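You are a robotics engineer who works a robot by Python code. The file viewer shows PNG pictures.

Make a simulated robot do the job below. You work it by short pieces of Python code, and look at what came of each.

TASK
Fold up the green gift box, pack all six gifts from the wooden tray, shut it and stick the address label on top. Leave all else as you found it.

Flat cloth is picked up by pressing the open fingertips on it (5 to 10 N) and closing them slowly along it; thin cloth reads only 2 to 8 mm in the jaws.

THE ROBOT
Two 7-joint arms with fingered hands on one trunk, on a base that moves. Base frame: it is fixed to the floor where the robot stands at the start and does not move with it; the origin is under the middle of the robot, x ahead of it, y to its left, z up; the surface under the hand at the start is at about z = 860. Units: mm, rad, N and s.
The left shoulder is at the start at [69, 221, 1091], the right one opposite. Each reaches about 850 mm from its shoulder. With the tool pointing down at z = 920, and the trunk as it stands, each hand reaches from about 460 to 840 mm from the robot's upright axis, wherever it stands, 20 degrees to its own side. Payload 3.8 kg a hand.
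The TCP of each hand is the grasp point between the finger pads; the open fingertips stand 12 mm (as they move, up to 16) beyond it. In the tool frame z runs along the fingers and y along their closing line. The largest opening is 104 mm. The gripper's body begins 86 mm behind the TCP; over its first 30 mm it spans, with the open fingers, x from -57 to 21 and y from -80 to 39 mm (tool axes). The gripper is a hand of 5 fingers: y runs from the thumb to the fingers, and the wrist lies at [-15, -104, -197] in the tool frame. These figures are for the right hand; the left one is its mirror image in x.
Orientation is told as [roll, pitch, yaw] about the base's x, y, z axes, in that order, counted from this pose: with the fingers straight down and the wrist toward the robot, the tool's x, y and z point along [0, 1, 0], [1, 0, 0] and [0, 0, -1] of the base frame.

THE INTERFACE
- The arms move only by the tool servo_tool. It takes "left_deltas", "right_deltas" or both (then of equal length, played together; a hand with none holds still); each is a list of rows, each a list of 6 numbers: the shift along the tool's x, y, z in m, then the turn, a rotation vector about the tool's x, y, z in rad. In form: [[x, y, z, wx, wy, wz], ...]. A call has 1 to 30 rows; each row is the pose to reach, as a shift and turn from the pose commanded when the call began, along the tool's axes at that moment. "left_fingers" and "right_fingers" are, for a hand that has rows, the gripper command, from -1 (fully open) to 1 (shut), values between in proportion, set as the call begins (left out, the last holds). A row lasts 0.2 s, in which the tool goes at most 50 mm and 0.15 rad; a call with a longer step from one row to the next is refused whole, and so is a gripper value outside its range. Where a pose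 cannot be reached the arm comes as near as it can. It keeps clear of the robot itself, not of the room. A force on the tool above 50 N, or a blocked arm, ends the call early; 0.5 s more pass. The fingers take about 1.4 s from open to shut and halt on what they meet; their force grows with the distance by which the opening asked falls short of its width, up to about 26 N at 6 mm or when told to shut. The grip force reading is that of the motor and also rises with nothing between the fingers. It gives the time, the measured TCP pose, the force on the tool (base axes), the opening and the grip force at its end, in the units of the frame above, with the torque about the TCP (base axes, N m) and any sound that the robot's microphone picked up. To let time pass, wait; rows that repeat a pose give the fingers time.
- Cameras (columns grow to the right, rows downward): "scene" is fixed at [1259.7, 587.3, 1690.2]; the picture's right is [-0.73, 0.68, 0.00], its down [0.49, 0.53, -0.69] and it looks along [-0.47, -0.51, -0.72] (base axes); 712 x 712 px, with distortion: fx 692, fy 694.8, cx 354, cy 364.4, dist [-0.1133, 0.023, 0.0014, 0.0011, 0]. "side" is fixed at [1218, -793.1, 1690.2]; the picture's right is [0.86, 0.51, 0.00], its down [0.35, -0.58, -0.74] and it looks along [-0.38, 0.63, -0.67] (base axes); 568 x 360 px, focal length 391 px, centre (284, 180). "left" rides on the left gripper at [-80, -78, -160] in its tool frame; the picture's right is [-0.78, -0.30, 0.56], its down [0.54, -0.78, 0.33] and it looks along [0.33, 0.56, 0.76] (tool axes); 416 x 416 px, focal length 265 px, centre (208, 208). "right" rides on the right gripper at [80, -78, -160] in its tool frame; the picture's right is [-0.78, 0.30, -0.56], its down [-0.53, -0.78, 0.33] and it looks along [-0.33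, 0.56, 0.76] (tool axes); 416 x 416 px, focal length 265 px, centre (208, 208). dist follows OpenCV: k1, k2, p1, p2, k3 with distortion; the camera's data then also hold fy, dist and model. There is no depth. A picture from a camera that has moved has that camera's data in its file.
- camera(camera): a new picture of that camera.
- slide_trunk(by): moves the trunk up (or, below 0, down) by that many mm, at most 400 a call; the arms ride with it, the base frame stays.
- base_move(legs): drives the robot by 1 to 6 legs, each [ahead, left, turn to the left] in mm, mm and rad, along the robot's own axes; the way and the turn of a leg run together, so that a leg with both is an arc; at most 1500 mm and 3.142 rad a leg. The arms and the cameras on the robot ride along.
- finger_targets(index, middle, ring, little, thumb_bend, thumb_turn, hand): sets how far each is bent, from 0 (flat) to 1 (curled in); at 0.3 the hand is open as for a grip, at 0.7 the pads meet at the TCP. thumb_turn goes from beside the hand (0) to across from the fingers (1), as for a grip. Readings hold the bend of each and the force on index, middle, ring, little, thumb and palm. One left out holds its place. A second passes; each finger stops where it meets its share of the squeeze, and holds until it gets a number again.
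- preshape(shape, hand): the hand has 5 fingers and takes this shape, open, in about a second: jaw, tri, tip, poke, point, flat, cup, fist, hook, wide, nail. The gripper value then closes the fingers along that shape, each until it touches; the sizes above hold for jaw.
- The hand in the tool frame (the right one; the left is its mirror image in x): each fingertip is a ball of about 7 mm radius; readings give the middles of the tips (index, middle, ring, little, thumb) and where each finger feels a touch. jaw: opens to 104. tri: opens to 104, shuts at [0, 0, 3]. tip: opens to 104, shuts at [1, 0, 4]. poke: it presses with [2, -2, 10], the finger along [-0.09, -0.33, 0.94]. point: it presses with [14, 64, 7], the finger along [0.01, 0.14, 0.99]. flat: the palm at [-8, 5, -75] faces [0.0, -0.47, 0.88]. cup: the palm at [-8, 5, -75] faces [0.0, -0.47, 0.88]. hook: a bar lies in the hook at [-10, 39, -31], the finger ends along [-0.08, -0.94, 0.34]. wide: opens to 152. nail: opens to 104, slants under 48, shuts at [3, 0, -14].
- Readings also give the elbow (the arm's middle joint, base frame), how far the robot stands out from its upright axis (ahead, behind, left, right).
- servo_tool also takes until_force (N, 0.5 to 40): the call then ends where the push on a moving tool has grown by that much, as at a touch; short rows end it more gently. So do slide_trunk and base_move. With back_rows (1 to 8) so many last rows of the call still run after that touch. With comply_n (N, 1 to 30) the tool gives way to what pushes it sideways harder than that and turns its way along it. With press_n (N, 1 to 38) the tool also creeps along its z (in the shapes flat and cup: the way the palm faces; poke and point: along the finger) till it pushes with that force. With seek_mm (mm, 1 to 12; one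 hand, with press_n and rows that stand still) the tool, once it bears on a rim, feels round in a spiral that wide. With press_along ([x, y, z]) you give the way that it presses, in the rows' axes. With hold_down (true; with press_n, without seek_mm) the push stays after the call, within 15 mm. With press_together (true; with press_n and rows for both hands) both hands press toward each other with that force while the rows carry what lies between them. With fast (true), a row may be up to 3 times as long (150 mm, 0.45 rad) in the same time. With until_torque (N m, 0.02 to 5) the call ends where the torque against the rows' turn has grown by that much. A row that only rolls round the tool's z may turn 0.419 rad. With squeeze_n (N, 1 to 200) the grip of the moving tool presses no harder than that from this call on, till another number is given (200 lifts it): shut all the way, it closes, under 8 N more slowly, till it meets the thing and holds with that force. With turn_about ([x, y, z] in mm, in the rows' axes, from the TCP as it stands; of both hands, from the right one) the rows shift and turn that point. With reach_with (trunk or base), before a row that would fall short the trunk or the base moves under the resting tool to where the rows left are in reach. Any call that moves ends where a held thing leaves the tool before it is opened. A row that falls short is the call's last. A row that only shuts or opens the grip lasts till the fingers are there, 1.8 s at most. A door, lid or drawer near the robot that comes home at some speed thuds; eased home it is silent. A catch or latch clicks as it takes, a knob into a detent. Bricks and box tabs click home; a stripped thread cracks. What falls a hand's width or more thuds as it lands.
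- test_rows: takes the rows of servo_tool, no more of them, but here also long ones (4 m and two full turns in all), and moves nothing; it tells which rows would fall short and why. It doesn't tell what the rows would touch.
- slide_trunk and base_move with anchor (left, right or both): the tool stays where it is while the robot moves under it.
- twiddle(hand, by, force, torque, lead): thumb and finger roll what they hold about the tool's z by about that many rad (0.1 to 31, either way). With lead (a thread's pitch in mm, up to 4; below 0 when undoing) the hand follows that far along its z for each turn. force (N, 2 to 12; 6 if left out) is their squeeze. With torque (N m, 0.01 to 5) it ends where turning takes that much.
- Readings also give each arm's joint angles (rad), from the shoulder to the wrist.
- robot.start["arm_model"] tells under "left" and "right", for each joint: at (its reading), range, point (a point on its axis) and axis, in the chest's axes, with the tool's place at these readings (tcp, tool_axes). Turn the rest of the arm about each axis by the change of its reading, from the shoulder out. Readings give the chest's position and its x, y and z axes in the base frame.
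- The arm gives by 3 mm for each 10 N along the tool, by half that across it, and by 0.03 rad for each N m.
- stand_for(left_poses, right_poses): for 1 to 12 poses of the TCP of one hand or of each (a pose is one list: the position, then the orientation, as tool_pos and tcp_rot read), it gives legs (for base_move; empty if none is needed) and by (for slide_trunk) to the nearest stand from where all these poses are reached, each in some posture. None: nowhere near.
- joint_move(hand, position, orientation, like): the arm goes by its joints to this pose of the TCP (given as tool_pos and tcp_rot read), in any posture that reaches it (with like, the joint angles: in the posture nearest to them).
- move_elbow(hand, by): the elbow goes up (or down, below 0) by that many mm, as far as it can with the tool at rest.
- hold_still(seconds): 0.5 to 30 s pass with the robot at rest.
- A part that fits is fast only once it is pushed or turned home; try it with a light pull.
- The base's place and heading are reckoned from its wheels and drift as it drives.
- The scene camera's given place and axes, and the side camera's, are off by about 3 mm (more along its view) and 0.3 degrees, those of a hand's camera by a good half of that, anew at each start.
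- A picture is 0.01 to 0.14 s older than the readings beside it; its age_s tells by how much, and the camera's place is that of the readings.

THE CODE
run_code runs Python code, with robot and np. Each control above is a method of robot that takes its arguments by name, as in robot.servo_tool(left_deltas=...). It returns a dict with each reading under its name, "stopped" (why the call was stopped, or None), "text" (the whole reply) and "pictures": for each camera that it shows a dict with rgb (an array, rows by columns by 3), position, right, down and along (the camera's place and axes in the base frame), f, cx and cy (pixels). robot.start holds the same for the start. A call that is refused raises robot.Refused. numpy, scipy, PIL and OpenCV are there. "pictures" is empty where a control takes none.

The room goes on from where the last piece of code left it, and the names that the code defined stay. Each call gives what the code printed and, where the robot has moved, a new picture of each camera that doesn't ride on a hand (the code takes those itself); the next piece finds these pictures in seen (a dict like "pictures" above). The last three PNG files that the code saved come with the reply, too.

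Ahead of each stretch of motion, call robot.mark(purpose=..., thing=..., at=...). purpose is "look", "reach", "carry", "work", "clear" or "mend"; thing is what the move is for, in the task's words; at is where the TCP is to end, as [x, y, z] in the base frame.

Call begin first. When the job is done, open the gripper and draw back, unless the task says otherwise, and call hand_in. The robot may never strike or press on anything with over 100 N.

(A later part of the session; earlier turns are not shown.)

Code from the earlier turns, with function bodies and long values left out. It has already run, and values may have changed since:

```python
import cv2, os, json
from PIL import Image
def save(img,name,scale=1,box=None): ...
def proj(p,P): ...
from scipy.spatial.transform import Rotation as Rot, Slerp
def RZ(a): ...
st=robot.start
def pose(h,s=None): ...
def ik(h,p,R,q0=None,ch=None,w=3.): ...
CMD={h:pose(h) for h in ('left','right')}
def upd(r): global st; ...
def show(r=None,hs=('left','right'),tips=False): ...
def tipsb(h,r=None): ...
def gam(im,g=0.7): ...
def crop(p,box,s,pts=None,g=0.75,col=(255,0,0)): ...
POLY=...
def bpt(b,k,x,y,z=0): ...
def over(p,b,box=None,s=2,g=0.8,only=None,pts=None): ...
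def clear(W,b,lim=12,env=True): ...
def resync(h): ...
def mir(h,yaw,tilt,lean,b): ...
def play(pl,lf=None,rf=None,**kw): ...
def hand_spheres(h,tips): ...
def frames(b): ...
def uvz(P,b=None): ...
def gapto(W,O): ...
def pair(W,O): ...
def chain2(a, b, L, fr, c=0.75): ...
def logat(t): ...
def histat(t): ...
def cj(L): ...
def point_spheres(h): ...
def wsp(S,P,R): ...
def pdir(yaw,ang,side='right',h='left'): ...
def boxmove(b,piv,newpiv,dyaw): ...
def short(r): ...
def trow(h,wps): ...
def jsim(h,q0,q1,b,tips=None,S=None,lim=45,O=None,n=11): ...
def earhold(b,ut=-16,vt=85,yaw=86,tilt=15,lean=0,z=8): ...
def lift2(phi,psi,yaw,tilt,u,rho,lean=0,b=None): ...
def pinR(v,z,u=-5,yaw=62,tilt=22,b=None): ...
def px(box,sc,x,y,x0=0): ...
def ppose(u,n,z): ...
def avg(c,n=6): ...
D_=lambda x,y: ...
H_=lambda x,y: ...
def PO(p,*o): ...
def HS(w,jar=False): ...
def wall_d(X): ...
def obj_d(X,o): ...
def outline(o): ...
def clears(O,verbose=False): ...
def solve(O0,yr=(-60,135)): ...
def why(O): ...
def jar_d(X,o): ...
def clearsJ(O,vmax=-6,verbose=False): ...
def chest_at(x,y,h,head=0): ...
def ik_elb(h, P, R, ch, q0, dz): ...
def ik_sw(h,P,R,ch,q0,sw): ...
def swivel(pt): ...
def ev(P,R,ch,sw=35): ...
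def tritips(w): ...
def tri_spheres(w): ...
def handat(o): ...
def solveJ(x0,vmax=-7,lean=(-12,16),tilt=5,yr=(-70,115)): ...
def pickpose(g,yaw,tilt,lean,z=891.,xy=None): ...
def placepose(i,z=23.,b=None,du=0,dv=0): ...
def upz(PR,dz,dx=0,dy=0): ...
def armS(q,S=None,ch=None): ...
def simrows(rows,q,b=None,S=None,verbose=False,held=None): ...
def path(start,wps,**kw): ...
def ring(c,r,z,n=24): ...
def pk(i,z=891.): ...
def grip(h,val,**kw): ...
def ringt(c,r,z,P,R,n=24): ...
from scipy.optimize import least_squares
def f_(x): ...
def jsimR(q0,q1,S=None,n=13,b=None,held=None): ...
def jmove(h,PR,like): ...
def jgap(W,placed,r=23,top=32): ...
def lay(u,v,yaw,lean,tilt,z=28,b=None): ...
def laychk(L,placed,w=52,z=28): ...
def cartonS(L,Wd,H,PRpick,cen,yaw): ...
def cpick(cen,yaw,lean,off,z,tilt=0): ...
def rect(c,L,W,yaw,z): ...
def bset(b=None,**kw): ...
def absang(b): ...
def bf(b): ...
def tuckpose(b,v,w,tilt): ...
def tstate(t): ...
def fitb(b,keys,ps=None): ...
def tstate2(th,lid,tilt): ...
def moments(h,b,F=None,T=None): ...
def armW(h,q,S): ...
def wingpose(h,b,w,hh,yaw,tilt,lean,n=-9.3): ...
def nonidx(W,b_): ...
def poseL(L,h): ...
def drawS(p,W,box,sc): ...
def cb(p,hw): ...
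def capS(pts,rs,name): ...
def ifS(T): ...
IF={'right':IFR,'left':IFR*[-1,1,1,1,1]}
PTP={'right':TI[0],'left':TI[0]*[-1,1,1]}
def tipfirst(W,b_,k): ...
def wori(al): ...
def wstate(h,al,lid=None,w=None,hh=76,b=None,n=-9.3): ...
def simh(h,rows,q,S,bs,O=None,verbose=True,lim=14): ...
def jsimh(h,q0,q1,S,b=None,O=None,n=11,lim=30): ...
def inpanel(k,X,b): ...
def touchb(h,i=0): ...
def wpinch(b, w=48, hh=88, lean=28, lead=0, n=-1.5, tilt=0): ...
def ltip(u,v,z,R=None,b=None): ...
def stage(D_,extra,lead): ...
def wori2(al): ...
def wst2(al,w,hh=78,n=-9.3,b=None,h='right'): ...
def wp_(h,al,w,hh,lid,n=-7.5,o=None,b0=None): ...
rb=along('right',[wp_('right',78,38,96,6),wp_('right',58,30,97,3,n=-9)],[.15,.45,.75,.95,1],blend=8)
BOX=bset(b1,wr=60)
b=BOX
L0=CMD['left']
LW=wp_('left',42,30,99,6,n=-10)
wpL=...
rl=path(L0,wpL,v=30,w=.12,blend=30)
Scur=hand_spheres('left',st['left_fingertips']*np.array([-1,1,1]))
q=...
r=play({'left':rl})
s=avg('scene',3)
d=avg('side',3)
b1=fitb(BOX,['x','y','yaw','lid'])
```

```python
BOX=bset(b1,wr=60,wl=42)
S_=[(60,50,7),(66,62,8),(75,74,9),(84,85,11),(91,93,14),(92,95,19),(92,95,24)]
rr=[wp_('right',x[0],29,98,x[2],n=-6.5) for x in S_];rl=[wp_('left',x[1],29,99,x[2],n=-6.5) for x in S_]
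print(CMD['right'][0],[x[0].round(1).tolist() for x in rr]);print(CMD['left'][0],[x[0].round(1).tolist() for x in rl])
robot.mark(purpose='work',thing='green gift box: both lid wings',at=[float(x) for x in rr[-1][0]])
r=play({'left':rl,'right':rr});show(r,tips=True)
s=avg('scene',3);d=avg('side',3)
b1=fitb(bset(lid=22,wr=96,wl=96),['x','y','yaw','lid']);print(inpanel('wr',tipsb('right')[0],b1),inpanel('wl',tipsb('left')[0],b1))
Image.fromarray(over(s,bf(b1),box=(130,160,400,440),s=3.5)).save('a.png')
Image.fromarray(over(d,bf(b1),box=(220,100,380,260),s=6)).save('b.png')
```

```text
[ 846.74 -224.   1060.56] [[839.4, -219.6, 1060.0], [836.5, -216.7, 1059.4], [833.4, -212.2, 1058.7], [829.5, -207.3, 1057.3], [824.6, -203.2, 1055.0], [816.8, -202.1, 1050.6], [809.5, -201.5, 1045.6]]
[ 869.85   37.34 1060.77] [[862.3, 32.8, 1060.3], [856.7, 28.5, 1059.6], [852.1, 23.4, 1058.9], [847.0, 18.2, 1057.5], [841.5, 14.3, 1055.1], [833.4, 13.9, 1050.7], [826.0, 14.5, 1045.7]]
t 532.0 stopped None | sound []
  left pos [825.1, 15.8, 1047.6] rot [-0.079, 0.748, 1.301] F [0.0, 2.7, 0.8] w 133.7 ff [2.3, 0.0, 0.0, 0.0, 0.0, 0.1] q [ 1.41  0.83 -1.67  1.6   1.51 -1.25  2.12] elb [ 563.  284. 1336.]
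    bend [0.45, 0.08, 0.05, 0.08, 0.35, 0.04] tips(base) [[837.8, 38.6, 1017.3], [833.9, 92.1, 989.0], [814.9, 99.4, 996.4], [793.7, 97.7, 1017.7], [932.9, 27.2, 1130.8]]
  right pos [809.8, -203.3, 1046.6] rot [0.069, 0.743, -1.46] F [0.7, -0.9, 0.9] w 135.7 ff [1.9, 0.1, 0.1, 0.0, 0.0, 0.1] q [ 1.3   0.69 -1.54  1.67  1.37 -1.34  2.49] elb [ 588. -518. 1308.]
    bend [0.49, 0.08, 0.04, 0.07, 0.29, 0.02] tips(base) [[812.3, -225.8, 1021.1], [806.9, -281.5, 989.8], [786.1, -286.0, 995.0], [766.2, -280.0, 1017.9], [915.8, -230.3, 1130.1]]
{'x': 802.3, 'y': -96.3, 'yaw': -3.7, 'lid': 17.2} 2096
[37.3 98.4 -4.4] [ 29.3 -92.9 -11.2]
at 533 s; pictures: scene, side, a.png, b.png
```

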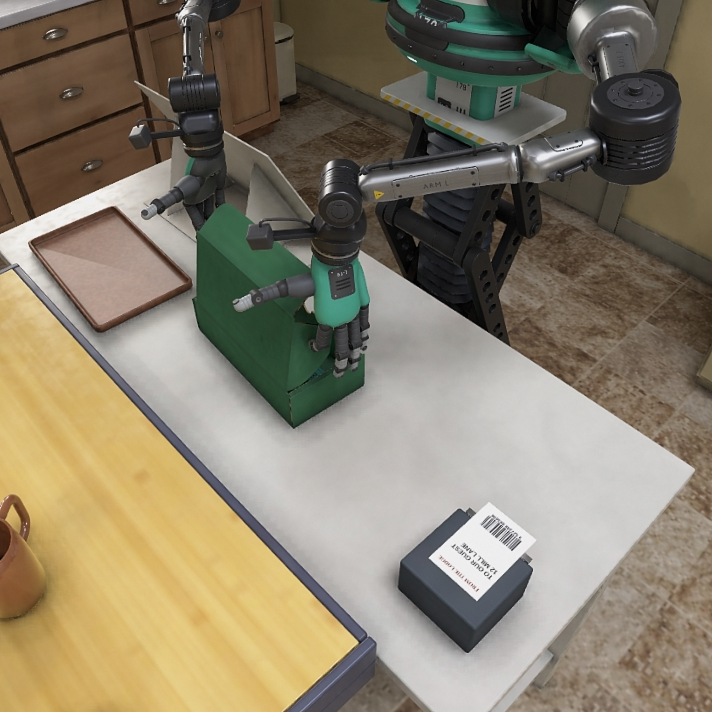

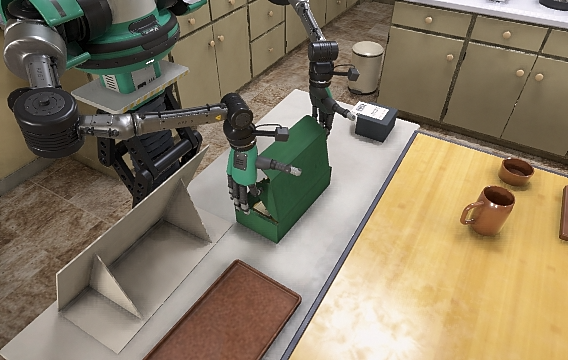

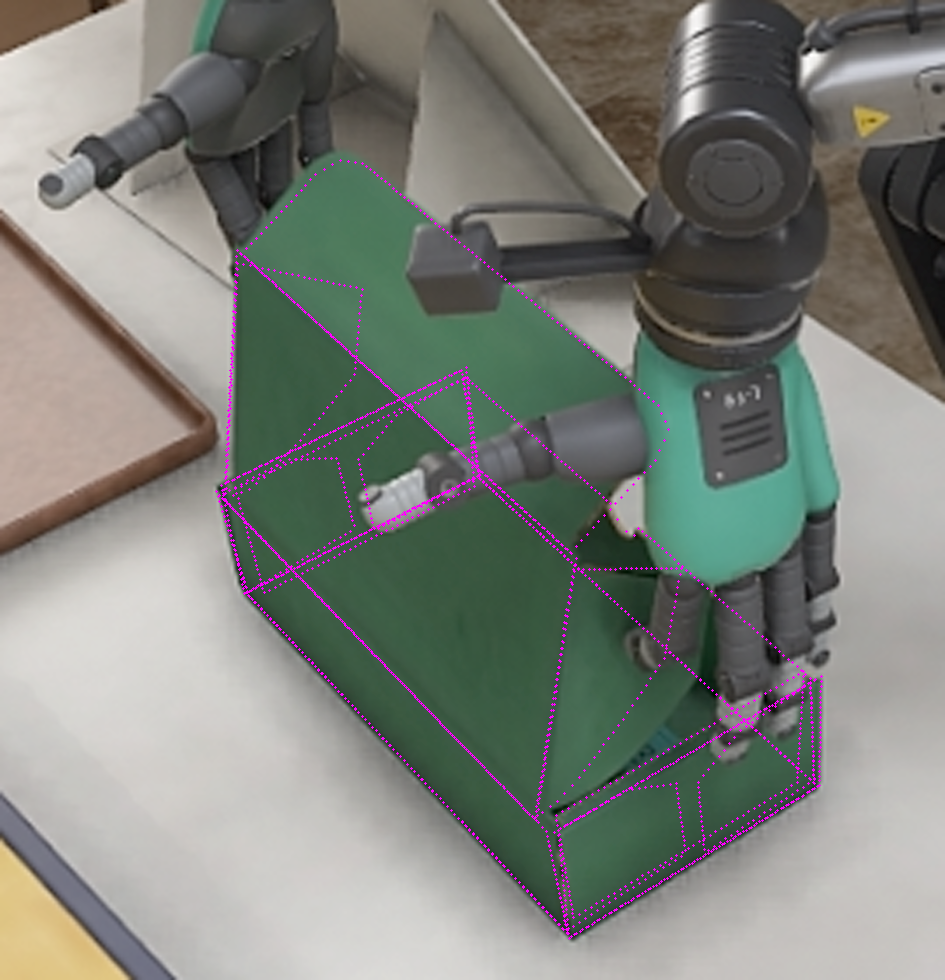

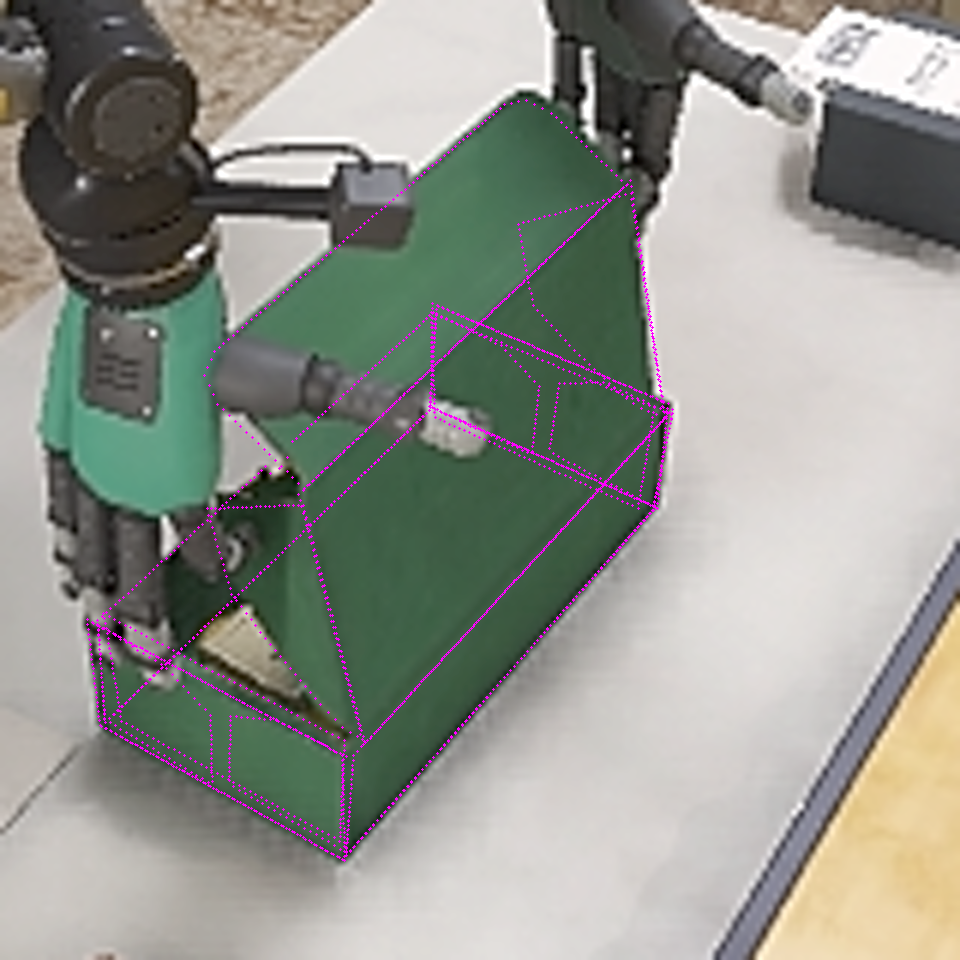

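```python
BOX=bset(b1)
s=avg('scene',6);d=avg('side',6)
def edge(b,k,n=60):
    P=np.array(POLY[k],float);P=np.vstack([np.linspace(a,c,12) for a,c in zip(P[:-1],P[1:])]);return np.array([bpt(b,k,*p) for p in P])
def ov2(p,box,sc,sets):
    im=crop(p,box,sc,g=.6)
    for P,col in sets:
        for uv in proj(p,P): cv2.circle(im,(int(round((uv[0]-box[0]+.5)*sc-.5)),int(round((uv[1]-box[1]+.5)*sc-.5))),1,col,-1)
    return im
Image.fromarray(ov2(s,(270,305,370,405),10,[(edge(bf(bset(wl=a)),'wl'),c_) for a,c_ in((70,(255,0,0)),(80,(255,255,0)),(90,(0,255,255)))])).save('a.png')
Image.fromarray(ov2(d,(235,165,295,235),14,[(edge(bf(bset(wr=a)),'wr'),c_) for a,c_ in((80,(255,0,0)),(90,(255,255,0)),(100,(0,255,255)))])).save('b.png')
print(st['left_touch'],st['left_fingertips'][0],st['right_touch'],st['right_fingertips'][0])
print(inpanel('wl',touchb('left'),bset(wl=90)),inpanel('wr',touchb('right'),bset(wr=90)))
# thumb model
TD=np.array([[.02,0,107.3,-44.9,-89.6],[.29,.02,108.2,-28.1,-80.3],[.3,.66,48,-60.4,-7.3],[.29,.75,36.1,-61.7,-2.5],[.3,.97,-.1,-58.9,2.4],[.35,.21,98.9,-42,-53],[.33,.68,45.6,-60.1,-6.9],[.5,1,-.8,-36.6,2.8],[.56,1,0,-23.9,1.9],[.7,.98,6.1,-7.2,3.3],[.75,1,-.7,-4.2,2]])
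print(st['right_bend'],st['right_fingertips'][4])
```

```text
[[-7.4, 35.2, 7.6], None, None, None, None] [-5.8, 39.2, 5.4] [[1.4, 30.0, 7.3], None, None, None, None] [-0.2, 33.9, 3.5]
[ 29.2 -93.8  -3.4] [36.7 98.2  5.2]
[0.49, 0.08, 0.04, 0.07, 0.29, 0.02] [108.2, -28.1, -80.3]
at 533 s; pictures: a.png, b.png
```

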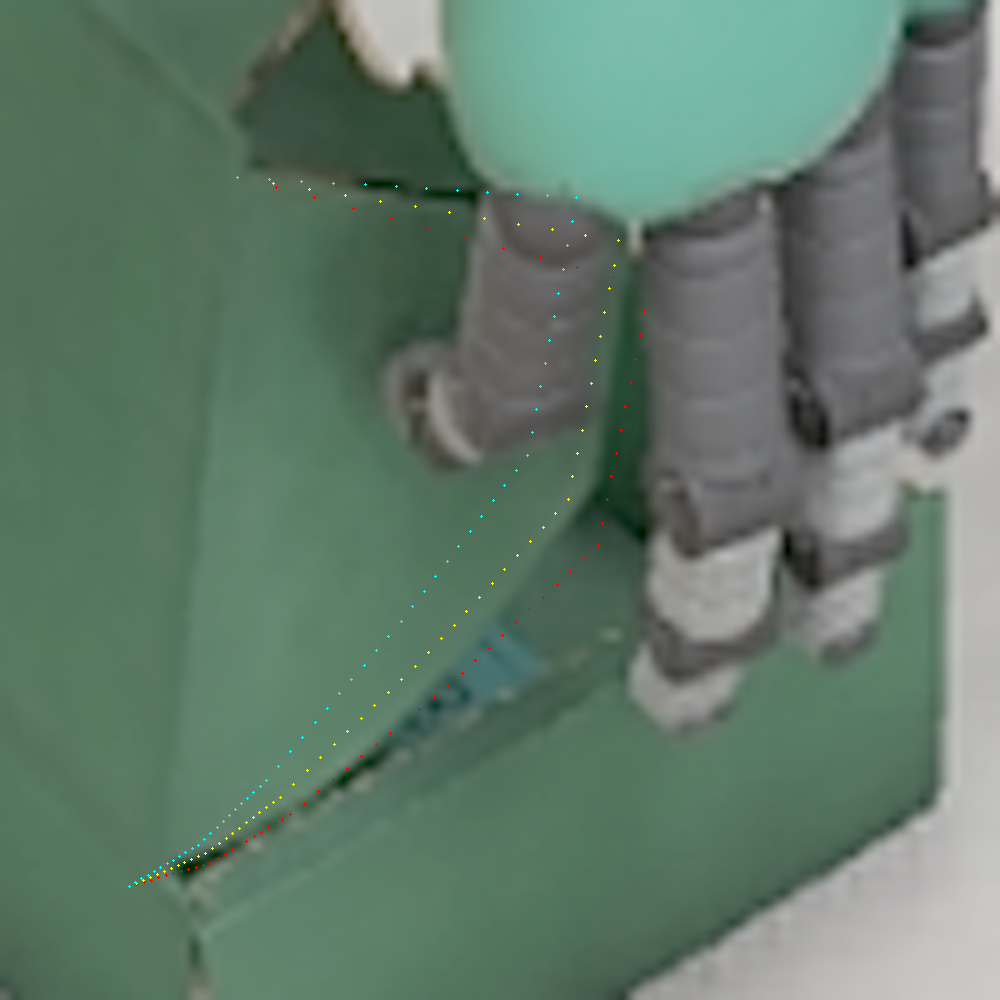

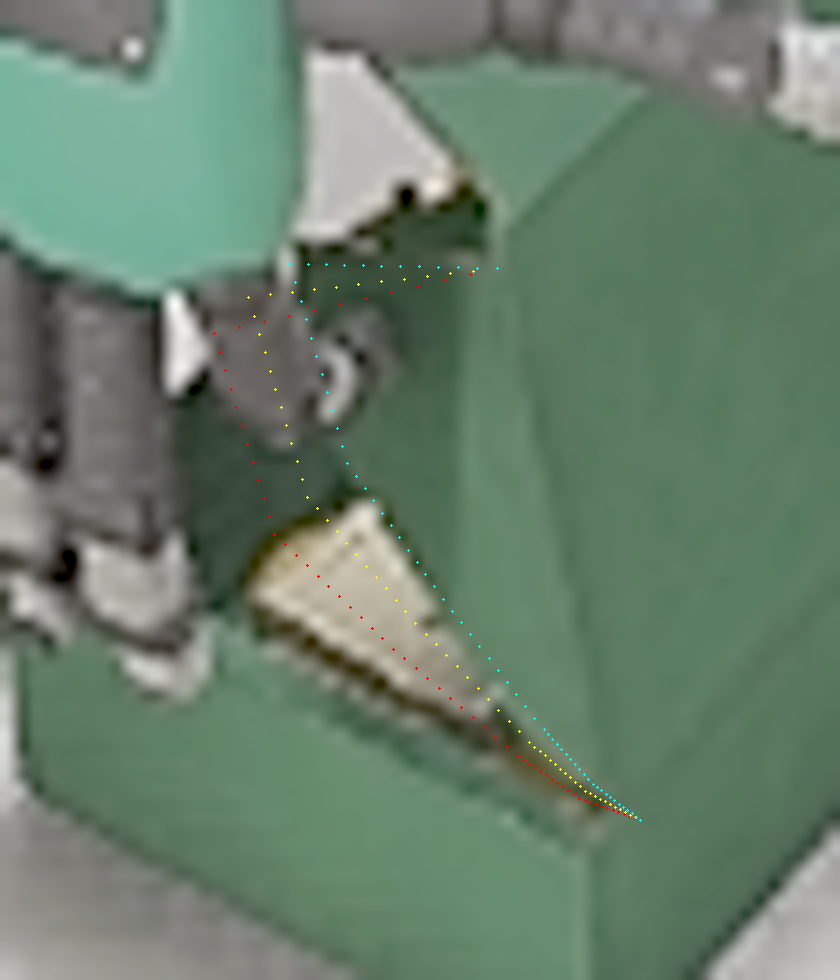

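```python
BOX=bset(wl=81,wr=98)
TD2=np.array([[.02,0,107.3,-44.9,-89.6],[.29,.02,108.2,-28.1,-80.3],[.3,.66,48,-60.4,-7.3],[.29,.75,36.1,-61.7,-2.5],[.3,.97,-.1,-58.9,2.4],[.32,.21,98.9,-42,-53],[.32,.68,45.6,-60.1,-6.9]])
def T1(bd): return np.array([0,np.interp(bd,[0.02,.3,.5,.56,.7,.79],[-79,-60,-36,-24,-6,6]),np.interp(bd,[0.02,.3,.5,.7,.79],[-7,2.2,2.8,2.5,-2])])
def thm(p,bd,tn):
    c_=np.array([p[3],-28,p[4]]);return c_+Rot.from_rotvec(p[:3]*(0.98-tn)).apply(T1(bd)-c_)
rs=least_squares(lambda p:np.concatenate([thm(p,x[0],x[1])-x[2:] for x in TD2]),np.array([0,1.5,.3,8,-96.]));THP=rs.x;print(THP.round(2),np.abs(rs.fun).max().round(1))
def thumb(h,bd,tn):
    t=thm(THP,bd,tn);return t*[-1,1,1] if h=='left' else t
P,R=pose('right')
for bd in(.3,.4,.5,.6):
    for tn in(.4,.5,.6,.7,.8,.9,1):
        X=P+R@thumb('right',bd,tn);print(bd,tn,uvz(X)[0],'lid',inpanel('lid',X,BOX),'tuck',inpanel('tuck',X,BOX))
```

```text
[  0.16   1.36   0.74   6.43 -95.78] 3.0
0.3 0.4 [ 87.6 -78.5 245.1] lid [166.7 -78.5 -52.6] tuck [-15.9 -78.5 -60.4]
0.3 0.5 [ 75.2 -70.4 240. ] lid [164.5 -70.4 -39.3] tuck [ -7.6 -70.4 -49.8]
0.3 0.6 [ 61.4 -64.2 235.2] lid [163.  -64.2 -24.8] tuck [  2.  -64.2 -38.9]
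0.3 0.7 [ 46.7 -60.3 230.9] lid [162.2 -60.3  -9.5] tuck [ 12.8 -60.3 -28. ]
0.3 0.8 [ 31.4 -58.7 227.3] lid [162.2 -58.7   6.2] tuck [ 24.3 -58.7 -17.3]
0.3 0.9 [ 15.9 -59.4 224.4] lid [162.9 -59.4  21.9] tuck [ 36.4 -59.4  -7.1]
0.3 1 [  0.5 -62.5 222.2] lid [164.3 -62.5  37.4] tuck [ 48.7 -62.5   2.3]
0.4 0.4 [ 85.1 -84.9 235.3] lid [157.7 -84.9 -47.9] tuck [-18.6 -84.9 -50.6]
0.4 0.5 [ 73.1 -77.3 230.4] lid [155.7 -77.3 -35.1] tuck [-10.5 -77.3 -40.5]
0.4 0.6 [ 60.  -71.7 225.9] lid [154.3 -71.7 -21.3] tuck [ -1.3 -71.7 -30.1]
0.4 0.7 [ 46.  -68.3 222. ] lid [153.6 -68.3  -6.8] tuck [  9.  -68.3 -19.8]
0.4 0.8 [ 31.4 -67.  218.6] lid [153.7 -67.    8.1] tuck [ 20.  -67.   -9.7]
0.4 0.9 [ 16.8 -67.9 215.9] lid [154.4 -67.9  23.1] tuck [ 31.4 -67.9  -0.1]
0.4 1 [  2.2 -71.  213.9] lid [155.8 -71.   37.6] tuck [ 43.1 -71.    8.7]
0.5 0.4 [ 82.5 -91.2 225.4] lid [148.7 -91.2 -43.2] tuck [-21.2 -91.2 -40.7]
0.5 0.5 [ 71.1 -84.3 220.9] lid [146.8 -84.3 -31. ] tuck [-13.4 -84.3 -31.1]
0.5 0.6 [ 58.5 -79.2 216.7] lid [145.6 -79.2 -17.8] tuck [ -4.6 -79.2 -21.4]
0.5 0.7 [ 45.2 -76.2 213. ] lid [145.1 -76.2  -4. ] tuck [  5.2 -76.2 -11.6]
0.5 0.8 [ 31.5 -75.2 209.9] lid [145.2 -75.2  10.1] tuck [ 15.7 -75.2  -2.1]
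0.5 0.9 [ 17.6 -76.3 207.4] lid [145.9 -76.3  24.2] tuck [ 26.5 -76.3   6.8]
0.5 1 [  3.9 -79.5 205.6] lid [147.3 -79.5  37.9] tuck [ 37.6 -79.5  15.1]
0.6 0.4 [  78.5 -100.6  211.6] lid [ 136.2 -100.6  -36.1] tuck [ -24.4 -100.6  -26.7]
0.6 0.5 [ 67.8 -94.6 207.5] lid [134.6 -94.6 -24.8] tuck [-17.1 -94.6 -17.9]
0.6 0.6 [ 56.2 -90.3 203.8] lid [133.6 -90.3 -12.6] tuck [ -8.9 -90.3  -9. ]
0.6 0.7 [ 44.  -87.9 200.5] lid [133.2 -87.9   0. ] tuck [  0.2 -87.9  -0.2]
0.6 0.8 [ 31.4 -87.4 197.8] lid [133.4 -87.4  12.9] tuck [  9.8 -87.4   8.4]
0.6 0.9 [ 18.8 -88.8 195.7] lid [134.2 -88.8  25.7] tuck [ 19.7 -88.8  16.5]
0.6 1 [  6.4 -92.  194.2] lid [135.6 -92.   38.1] tuck [ 29.8 -92.   23.8]
at 533 s; pictures: none, as the robot has not moved
```

```python
vhat=frames(BOX)['base'][:3,1]
tgtL=CMD['left'][0]-vhat*8.5+[0,0,-1]
robot.mark(purpose='reach',thing='green gift box: right thumb onto the lid',at=[float(x) for x in CMD['right'][0]])
r=upd(robot.finger_targets(thumb_bend=.5,thumb_turn=.72,hand='right'));show(r,hs=('right',),tips=True)
robot.mark(purpose='work',thing='green gift box: left lid wing',at=[float(x) for x in tgtL])
L0=CMD['left']
r=play({'left':[(L0[0]+(tgtL-L0[0])*t,L0[1]) for t in(.1,.3,.55,.8,1)]});show(r,tips=True)
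s=avg('scene',4);d=avg('side',4)
b1=fitb(bset(wl=94),['x','y','yaw','lid']);print(inpanel('wr',touchb('right'),bset(b1,wr=90)),inpanel('wl',touchb('left'),bset(b1,wl=90)),inpanel('tuck',tipsb('right')[4],b1),st['right_fingertips'][4],thumb('right',.5,.72))
Image.fromarray(ov2(s,(270,305,370,405),10,[(edge(bf(bset(b1,wl=a)),'wl'),c_) for a,c_ in((80,(255,0,0)),(90,(255,255,0)),(100,(0,255,255)))])).save('a.png')
Image.fromarray(ov2(d,(235,145,315,235),11,[(edge(bf(bset(b1,wr=a)),'wr'),c_) for a,c_ in((80,(255,0,0)),(90,(255,255,0)),(100,(0,255,255)))])).save('b.png')
```

```text
t 533.8 stopped None | sound []
  right pos [809.5, -203.0, 1046.3] rot [0.065, 0.745, -1.461] F [-0.2, -2.1, 1.0] w 90.2 ff [1.7, 0.0, 0.0, 0.0, 0.1, 0.0] q [ 1.3   0.69 -1.54  1.67  1.37 -1.34  2.49] elb [ 588. -516. 1310.]
    bend [0.5, 0.08, 0.04, 0.07, 0.44, 0.32] tips(base) [[812.0, -225.4, 1020.7], [806.5, -281.1, 989.4], [785.8, -285.6, 994.6], [766.0, -279.7, 1017.6], [887.6, -198.2, 1089.4]]
t 535.3 stopped None | sound []
  left pos [825.7, 7.6, 1045.4] rot [-0.077, 0.748, 1.3] F [0.7, 3.4, 2.0] w 135.1 ff [2.8, 0.0, 0.0, 0.0, 0.1, 0.0] q [ 1.41  0.82 -1.67  1.6   1.51 -1.25  2.14] elb [ 568.  280. 1335.]
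    bend [0.42, 0.08, 0.05, 0.08, 0.35, 0.04] tips(base) [[840.1, 35.3, 1013.1], [834.6, 83.9, 986.8], [815.6, 91.2, 994.2], [794.4, 89.5, 1015.6], [933.6, 18.7, 1128.5]]
  right pos [809.4, -202.9, 1046.4] rot [0.068, 0.743, -1.46] F [0.1, -1.1, -0.6] w 81.5 ff [1.7, 0.1, 0.0, 0.0, 0.0, 0.1] q [ 1.3   0.69 -1.54  1.67  1.37 -1.34  2.49] elb [ 588. -516. 1310.]
    bend [0.5, 0.08, 0.04, 0.07, 0.38, 0.34] tips(base) [[811.9, -225.4, 1020.9], [806.5, -281.1, 989.6], [785.7, -285.6, 994.8], [765.8, -279.6, 1017.8], [876.1, -189.2, 1083.8]]
{'x': 802.3, 'y': -96.3, 'yaw': -3.9, 'lid': 16.2} 2067
[38.4 97.7  6.3] [ 30.9 -88.5   0.3] [-16.3 -88.  -32.7] [69.2, -29.9, -18.6] [ 36.22 -37.81  -1.76]
at 535 s; pictures: scene, side, a.png, b.png
```

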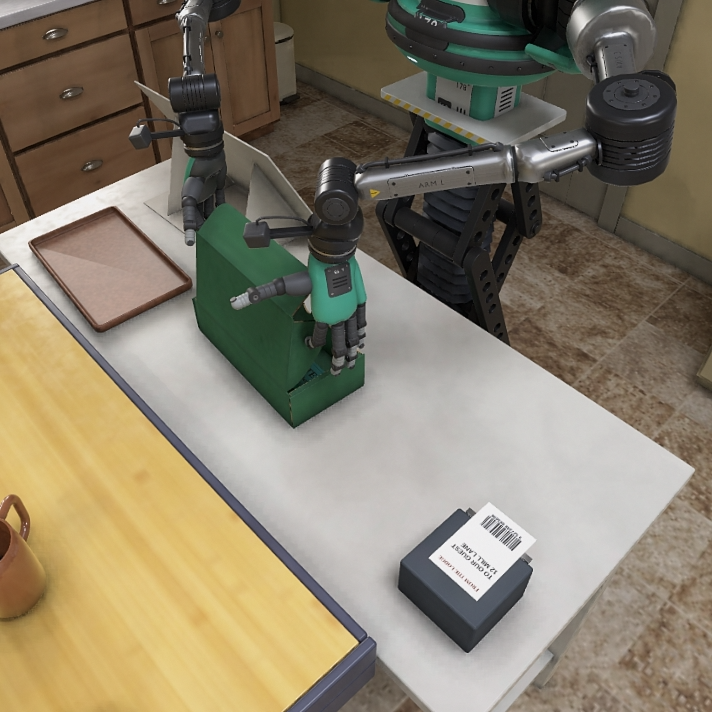

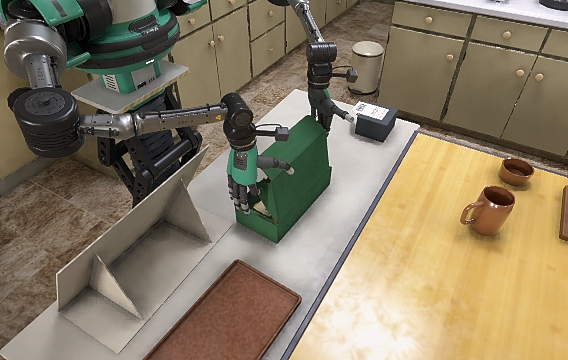

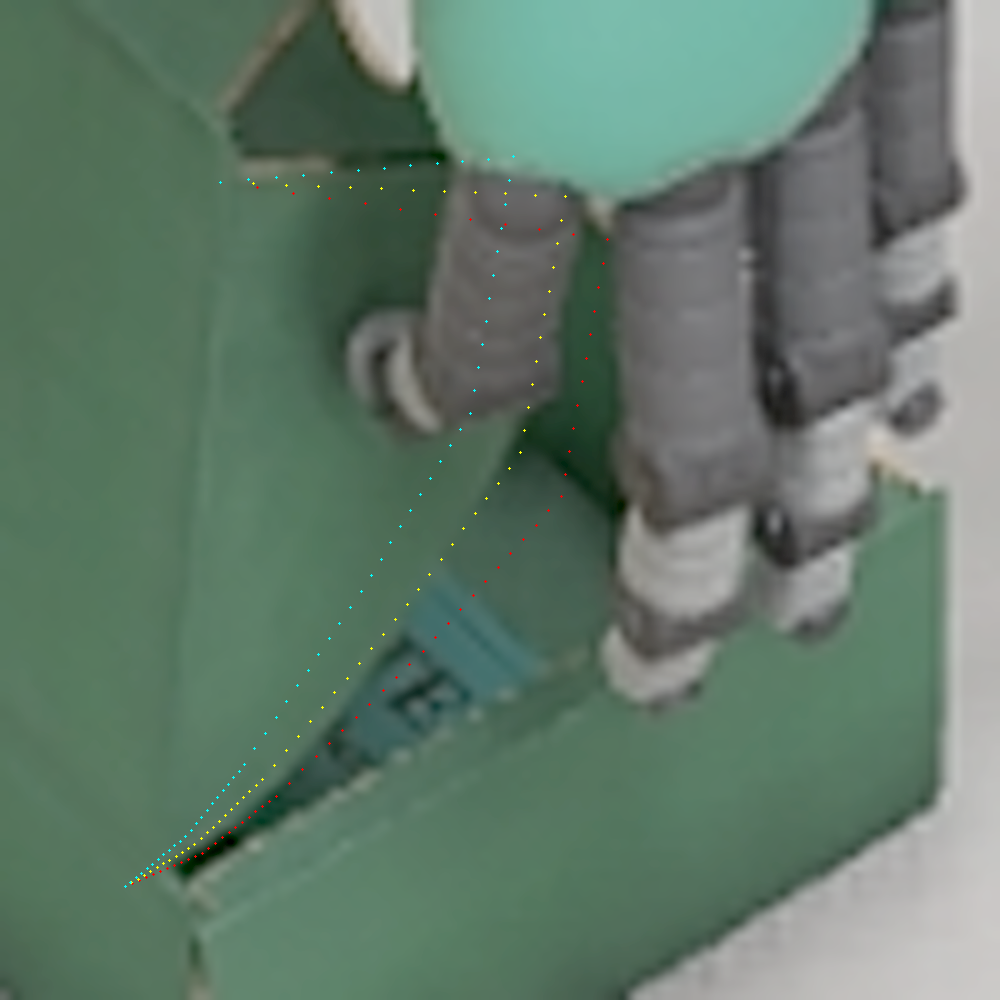

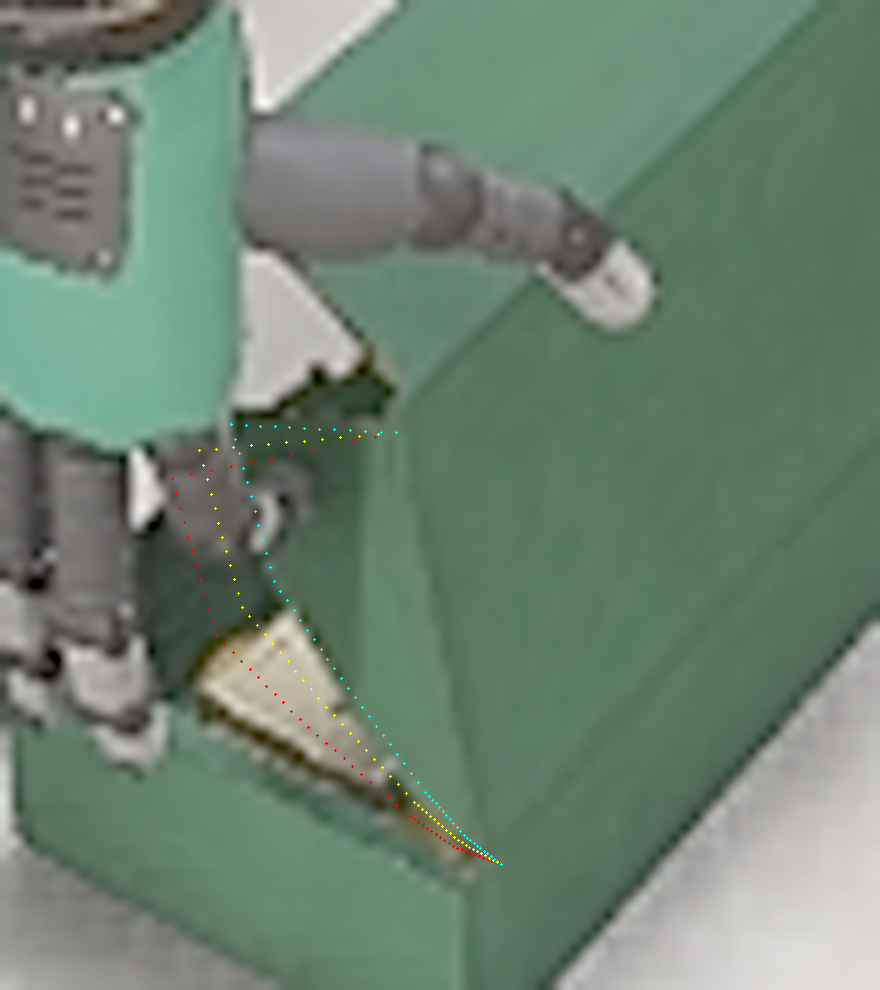

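```python
r=robot.test_rows(right_deltas=[[0,0,0,0,0,0]]);print(r['text']);print(tipsb('right').round())
r=robot.camera(camera='right');print({k:v for k,v in r.items() if k not in('pictures','text')});print(r['text'][:600])
save(gam(r['pictures']['right']['rgb'],.75),'c.png',2)
```

```text
every row is in reach
right fingertips at the last pose, as now bent (base frame): [[811.0, -225.0, 1021.0], [805.0, -279.0, 988.0], [784.0, -284.0, 995.0], [765.0, -277.0, 1017.0], [875.0, -188.0, 1084.0]]
[[ 812. -225. 1021.]
 [ 806. -281.  990.]
 [ 786. -286.  995.]
 [ 766. -280. 1018.]
 [ 876. -189. 1084.]]
{'stopped': None, 'taken': ''}
taken
at 535 s; pictures: scene, side, c.png
```

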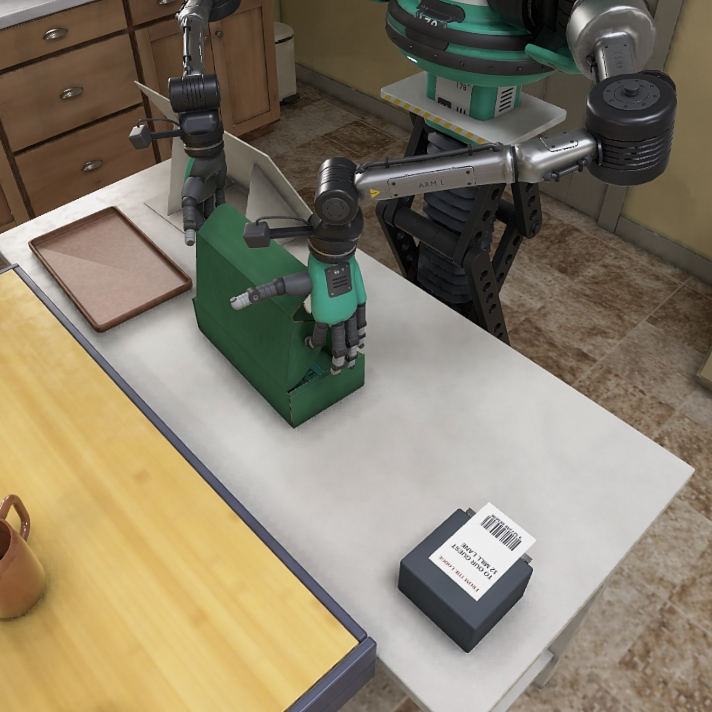

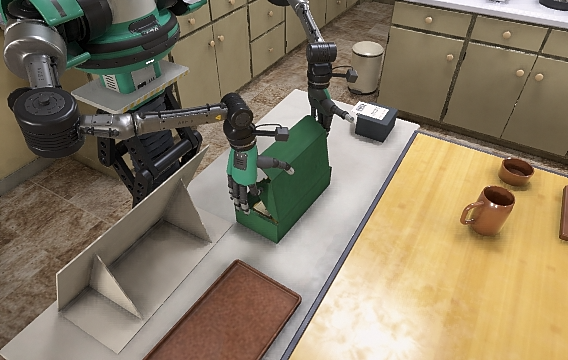

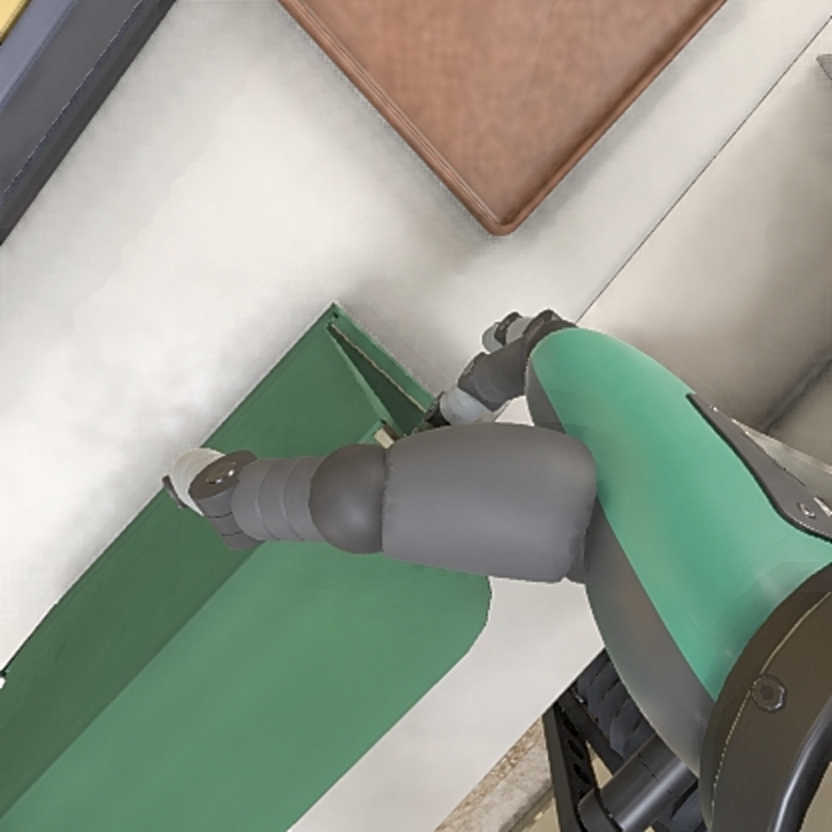

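```python
BOX=bset(b1,wl=93,wr=98)
robot.mark(purpose='reach',thing='green gift box: right thumb onto the lid',at=[float(x) for x in CMD['right'][0]])
r=upd(robot.finger_targets(thumb_bend=.5,thumb_turn=.78,hand='right'));show(r,hs=('right',),tips=True)
print(st['right_fingertips'][4],inpanel('tuck',tipsb('right')[4],BOX))
import time;time.sleep(1.5)
r=robot.test_rows(right_deltas=[[0,0,0,0,0,0]]);print(r['text'])
```

```text
t 536.6 stopped None | sound []
  right pos [809.4, -202.9, 1046.4] rot [0.068, 0.743, -1.46] F [0.4, -1.1, 0.8] w 76.3 ff [1.8, 0.0, 0.0, 0.1, 0.0, 0.0] q [ 1.3   0.69 -1.54  1.67  1.37 -1.34  2.49] elb [ 588. -516. 1310.]
    bend [0.49, 0.08, 0.04, 0.09, 0.33, 0.82] tips(base) [[811.9, -225.4, 1020.9], [806.5, -281.1, 989.6], [785.7, -285.6, 994.8], [765.8, -279.6, 1017.8], [838.5, -165.1, 1082.1]]
[33.2, -49.4, -0.8] [ 16.6 -66.6 -11.4]
every row is in reach
right fingertips at the last pose, as now bent (base frame): [[811.0, -225.0, 1021.0], [805.0, -279.0, 988.0], [784.0, -284.0, 995.0], [765.0, -277.0, 1017.0], [839.0, -164.0, 1083.0]]
at 537 s; pictures: scene, side
```

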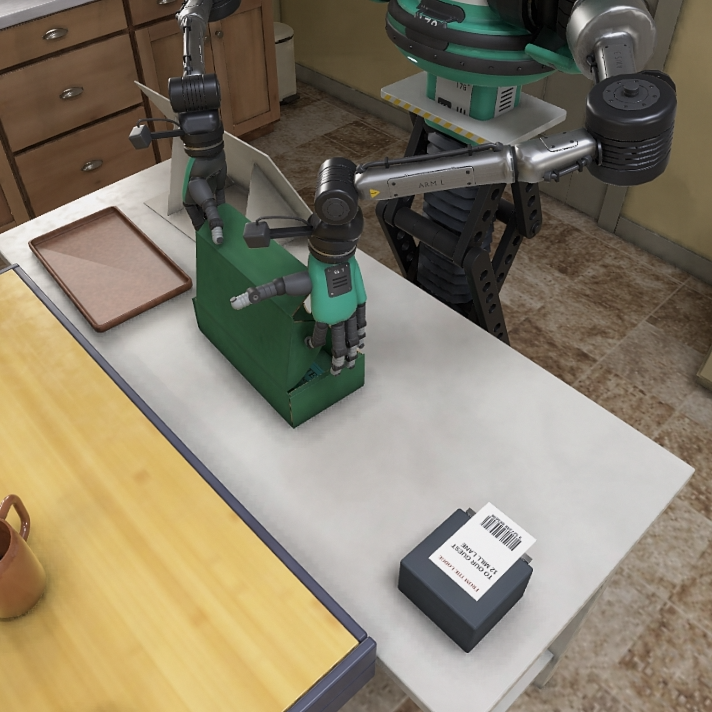

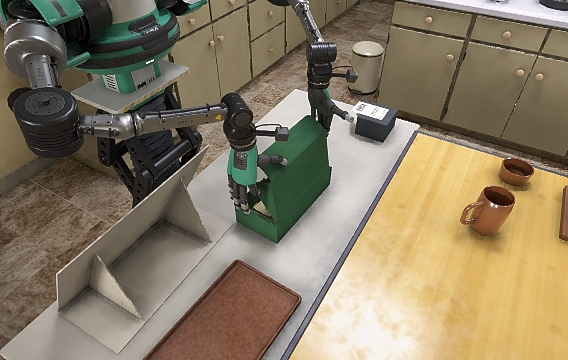

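```python
b=BOX;Pn,Rn=CMD['right'];Pa,Ra=pose('right')
TI=np.array(st['right_fingertips'][0],float);TT=np.array(st['right_fingertips'][4],float)
Xi=inpanel('lid',Pn+Rn@TI,b);Xt=inpanel('lid',Pn+Rn@TT,b);print(Xi,Xt,Pn-Pa)
uh=frames(b)['base'][:3,0]
SR=hand_spheres('right',st['right_fingertips'])
def rpose(th,lagang):
    bb=bset(lid=th);T_=bpt(bb,'lid',*Xt);hinge=frames(bb)['lid'][:3,3];vh=frames(b)['base'][:3,1]
    a=T_-bpt(bb,'lid',*Xi);a=Rot.from_rotvec(vh*np.radians(lagang)).apply(a)
    f=lambda p:(RZ(p[0])@Rot.from_rotvec(uh*np.radians(p[1])).as_matrix()@Rn@(TT-TI))-a
    p=least_squares(f,[0,0]).x;R=RZ(p[0])@Rot.from_rotvec(uh*np.radians(p[1])).as_matrix()@Rn
    return (T_-R@TT,R),p
ths=[18,21,25,30,35,40,45,50,55,59,62,63]
rr=[];
for th in ths:
    PR,p=rpose(th,(th-16)*.08);rr.append(PR);bb=bset(lid=th-min(4,(th-16)*.5))
    print(th,p.round(1),inpanel('wr',PR[0]+PR[1]@TI,bb),uvz(PR[0]+PR[1]@TI,bb)[0])
bs=[bset(lid=th-min(4,(th-16)*.5),tuck=51) for th in ths]
q=simh('right',rr,np.array(st['right_joint angles']),SR,bs)
PL,RL=CMD['left'];XiL=inpanel('lid',PL+RL@PTP['left'],b);print(XiL)
rl=[(bpt(bset(lid=th-min(3,(th-16)*.35)),'lid',*(XiL+[0,-1.5*min(1,(th-16)/10),0]))-RL@PTP['left'],RL) for th in ths]
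q=simh('left',rl[::3],np.array(st['left_joint angles']),IF['left'],bs[::3])
```

```text
[  96.7 -126.9   39.5] [152.2 -65.4   4.8] [ 0.06  1.38 -0.78]
18 [1.6 0.6] [41.2 96.1 -4.2] [  12.6 -126.9  155.1]
21 [4.5 1.4] [43.9 95.1 -4.6] [   8.  -126.9  151.8]
25 [8.4 2.4] [46.6 94.1 -5. ] [   2.1 -126.9  147.1]
30 [13.4  3.2] [47.  94.3 -5. ] [  -4.7 -126.9  140.5]
35 [18.4  3.7] [47.4 94.5 -5.1] [ -10.9 -126.9  133.4]
40 [23.3  3.7] [47.8 94.7 -5.1] [ -16.5 -126.9  125.7]
45 [28.   3.3] [48.2 95.  -5.2] [ -21.4 -126.9  117.5]
50 [32.4  2.5] [48.6 95.2 -5.2] [ -25.6 -126.9  108.9]
55 [36.5  1.3] [49.  95.4 -5.3] [ -28.9 -126.9   99.9]
59 [39.5  0.1] [49.3 95.6 -5.3] [ -31.1 -126.9   92.5]
62 [41.5 -1. ] [49.5 95.8 -5.4] [ -32.3 -126.9   86.8]
63 [42.2 -1.3] [49.6 95.8 -5.4] [ -32.7 -126.9   84.9]
   [ 806. -202. 1044.] e 0.0 m 0.51 [ 1.29  0.7  -1.54  1.68  1.37 -1.32  2.46] rch 458 easel 73  idx-wr:-5 thumb-tuck:0 thumb-lid:13
   [ 800. -202. 1041.] e 0.0 m 0.57 [ 1.28  0.72 -1.54  1.69  1.38 -1.3   2.41] rch 456 easel 71  idx-wr:-5 thumb-tuck:-2
   [ 793. -202. 1037.] e 0.0 m 0.64 [ 1.27  0.73 -1.55  1.7   1.39 -1.28  2.33] rch 454 easel 68  thumb-tuck:-5 idx-wr:-4
   [ 784. -203. 1030.] e 0.0 m 0.71 [ 1.26  0.74 -1.55  1.7   1.4  -1.27  2.23] rch 454 easel 66  thumb-tuck:-5 idx-wr:-4
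   [ 777. -203. 1023.] e 0.0 m 0.72 [ 1.24  0.75 -1.56  1.7   1.41 -1.25  2.13] rch 455 easel 64  thumb-tuck:-5 idx-wr:-4
   [ 770. -204. 1016.] e 0.0 m 0.73 [ 1.23  0.74 -1.57  1.69  1.42 -1.25  2.04] rch 457 easel 63  thumb-tuck:-5 idx-wr:-4
   [ 763. -204. 1007.] e 0.0 m 0.73 [ 1.23  0.73 -1.58  1.68  1.42 -1.25  1.96] rch 459 easel 63  thumb-tuck:-5 idx-wr:-4
   [ 758. -205.  998.] e 0.0 m 0.73 [ 1.22  0.72 -1.59  1.67  1.4  -1.24  1.89] rch 461 easel 61  thumb-tuck:-5 idx-wr:-4 thumb-lid:13
   [ 753. -205.  989.] e 0.0 m 0.73 [ 1.22  0.71 -1.61  1.66  1.38 -1.24  1.83] rch 463 easel 57  thumb-tuck:-5 idx-wr:-4 thumb-lid:11 idx-lid:12
   [ 750. -205.  981.] e 0.0 m 0.74 [ 1.22  0.69 -1.63  1.66  1.36 -1.24  1.8 ] rch 464 easel 54  thumb-tuck:-5 idx-wr:-4 thumb-lid:9 idx-lid:10 idx-sr:13
   [ 747. -205.  975.] e 0.0 m 0.74 [ 1.21  0.68 -1.64  1.65  1.34 -1.24  1.78] rch 464 easel 52  thumb-tuck:-5 idx-wr:-4 idx-sr:8 thumb-lid:8 idx-ir:9 idx-lid:9 idx-or:14
   [ 747. -205.  973.] e 0.0 m 0.74 [ 1.21  0.68 -1.65  1.65  1.33 -1.24  1.77] rch 464 easel 51  thumb-tuck:-5 idx-wr:-4 idx-sr:6 idx-ir:7 idx-lid:8 thumb-lid:8 idx-or:12
[ 90.7 127.6  31.7]
   [ 824.    6. 1044.] e 0.0 m 0.73 [ 1.4   0.81 -1.67  1.6   1.51 -1.25  2.15] rch 474 easel 302  idx-wl:-6
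   [ 811.    5. 1034.] e 0.0 m 0.75 [ 1.39  0.84 -1.69  1.65  1.48 -1.23  2.18] rch 464 easel 295  idx-wl:-6
   [ 795.    7. 1015.] e 0.0 m 0.77 [ 1.36  0.86 -1.71  1.7   1.44 -1.19  2.21] rch 455 easel 287  idx-wl:-6
   [785.   7. 994.] e 0.0 m 0.75 [ 1.32  0.87 -1.73  1.71  1.41 -1.15  2.22] rch 452 easel 283  idx-wl:-6
at 537 s; pictures: none, as the robot has not moved
```

```python
robot.mark(purpose='work',thing='green gift box: lid',at=[float(x) for x in rr[5][0]])
r=play({'left':rl[:6],'right':rr[:6]});show(r,tips=True)
s=avg('scene',4);d=avg('side',4)
b1=fitb(bset(lid=36,tuck=50),['x','y','yaw','lid','tuck']);print(inpanel('wr',tipsb('right')[0],bset(b1,wr=90)),inpanel('wl',tipsb('left')[0],bset(b1,wl=90)),inpanel('tuck',tipsb('right')[4],b1))
Image.fromarray(over(s,bf(b1),box=(170,190,400,440),s=4)).save('a.png')
Image.fromarray(over(d,bf(b1),box=(220,110,360,250),s=7)).save('b.png')
```

```text
t 538.3 stopped None | sound []
  left pos [799.0, 6.6, 1022.2] rot [-0.075, 0.749, 1.297] F [-0.3, 2.1, 1.6] w 135.2 ff [2.0, 0.0, 0.0, 0.0, 0.0, 0.0] q [ 1.36  0.86 -1.69  1.69  1.45 -1.2   2.19] elb [ 558.  291. 1328.]
    bend [0.42, 0.08, 0.05, 0.08, 0.35, 0.04] tips(base) [[813.4, 34.2, 989.9], [808.2, 82.9, 963.6], [789.2, 90.3, 971.0], [768.0, 88.7, 992.4], [907.1, 17.3, 1105.1]]
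  right pos [770.6, -204.0, 1016.9] rot [0.086, 0.813, -1.042] F [1.2, -2.0, 0.9] w 87.8 ff [1.1, 0.0, 0.0, 0.0, 1.4, 0.0] q [ 1.22  0.74 -1.55  1.69  1.41 -1.26  2.04] elb [ 572. -530. 1293.]
    bend [0.49, 0.08, 0.04, 0.08, 0.1, 0.81] tips(base) [[781.7, -222.3, 989.9], [797.3, -273.0, 954.7], [780.2, -285.6, 959.5], [760.1, -289.6, 982.7], [785.7, -153.5, 1066.4]]
{'x': 801.9, 'y': -96.3, 'yaw': -3.4, 'lid': 36.0, 'tuck': 37.2} 1626
[46.7 95.3  1.1] [ 32.8 -86.6  -2.1] [ 25.5 -58.5 -11.5]
at 538 s; pictures: scene, side, a.png, b.png
```

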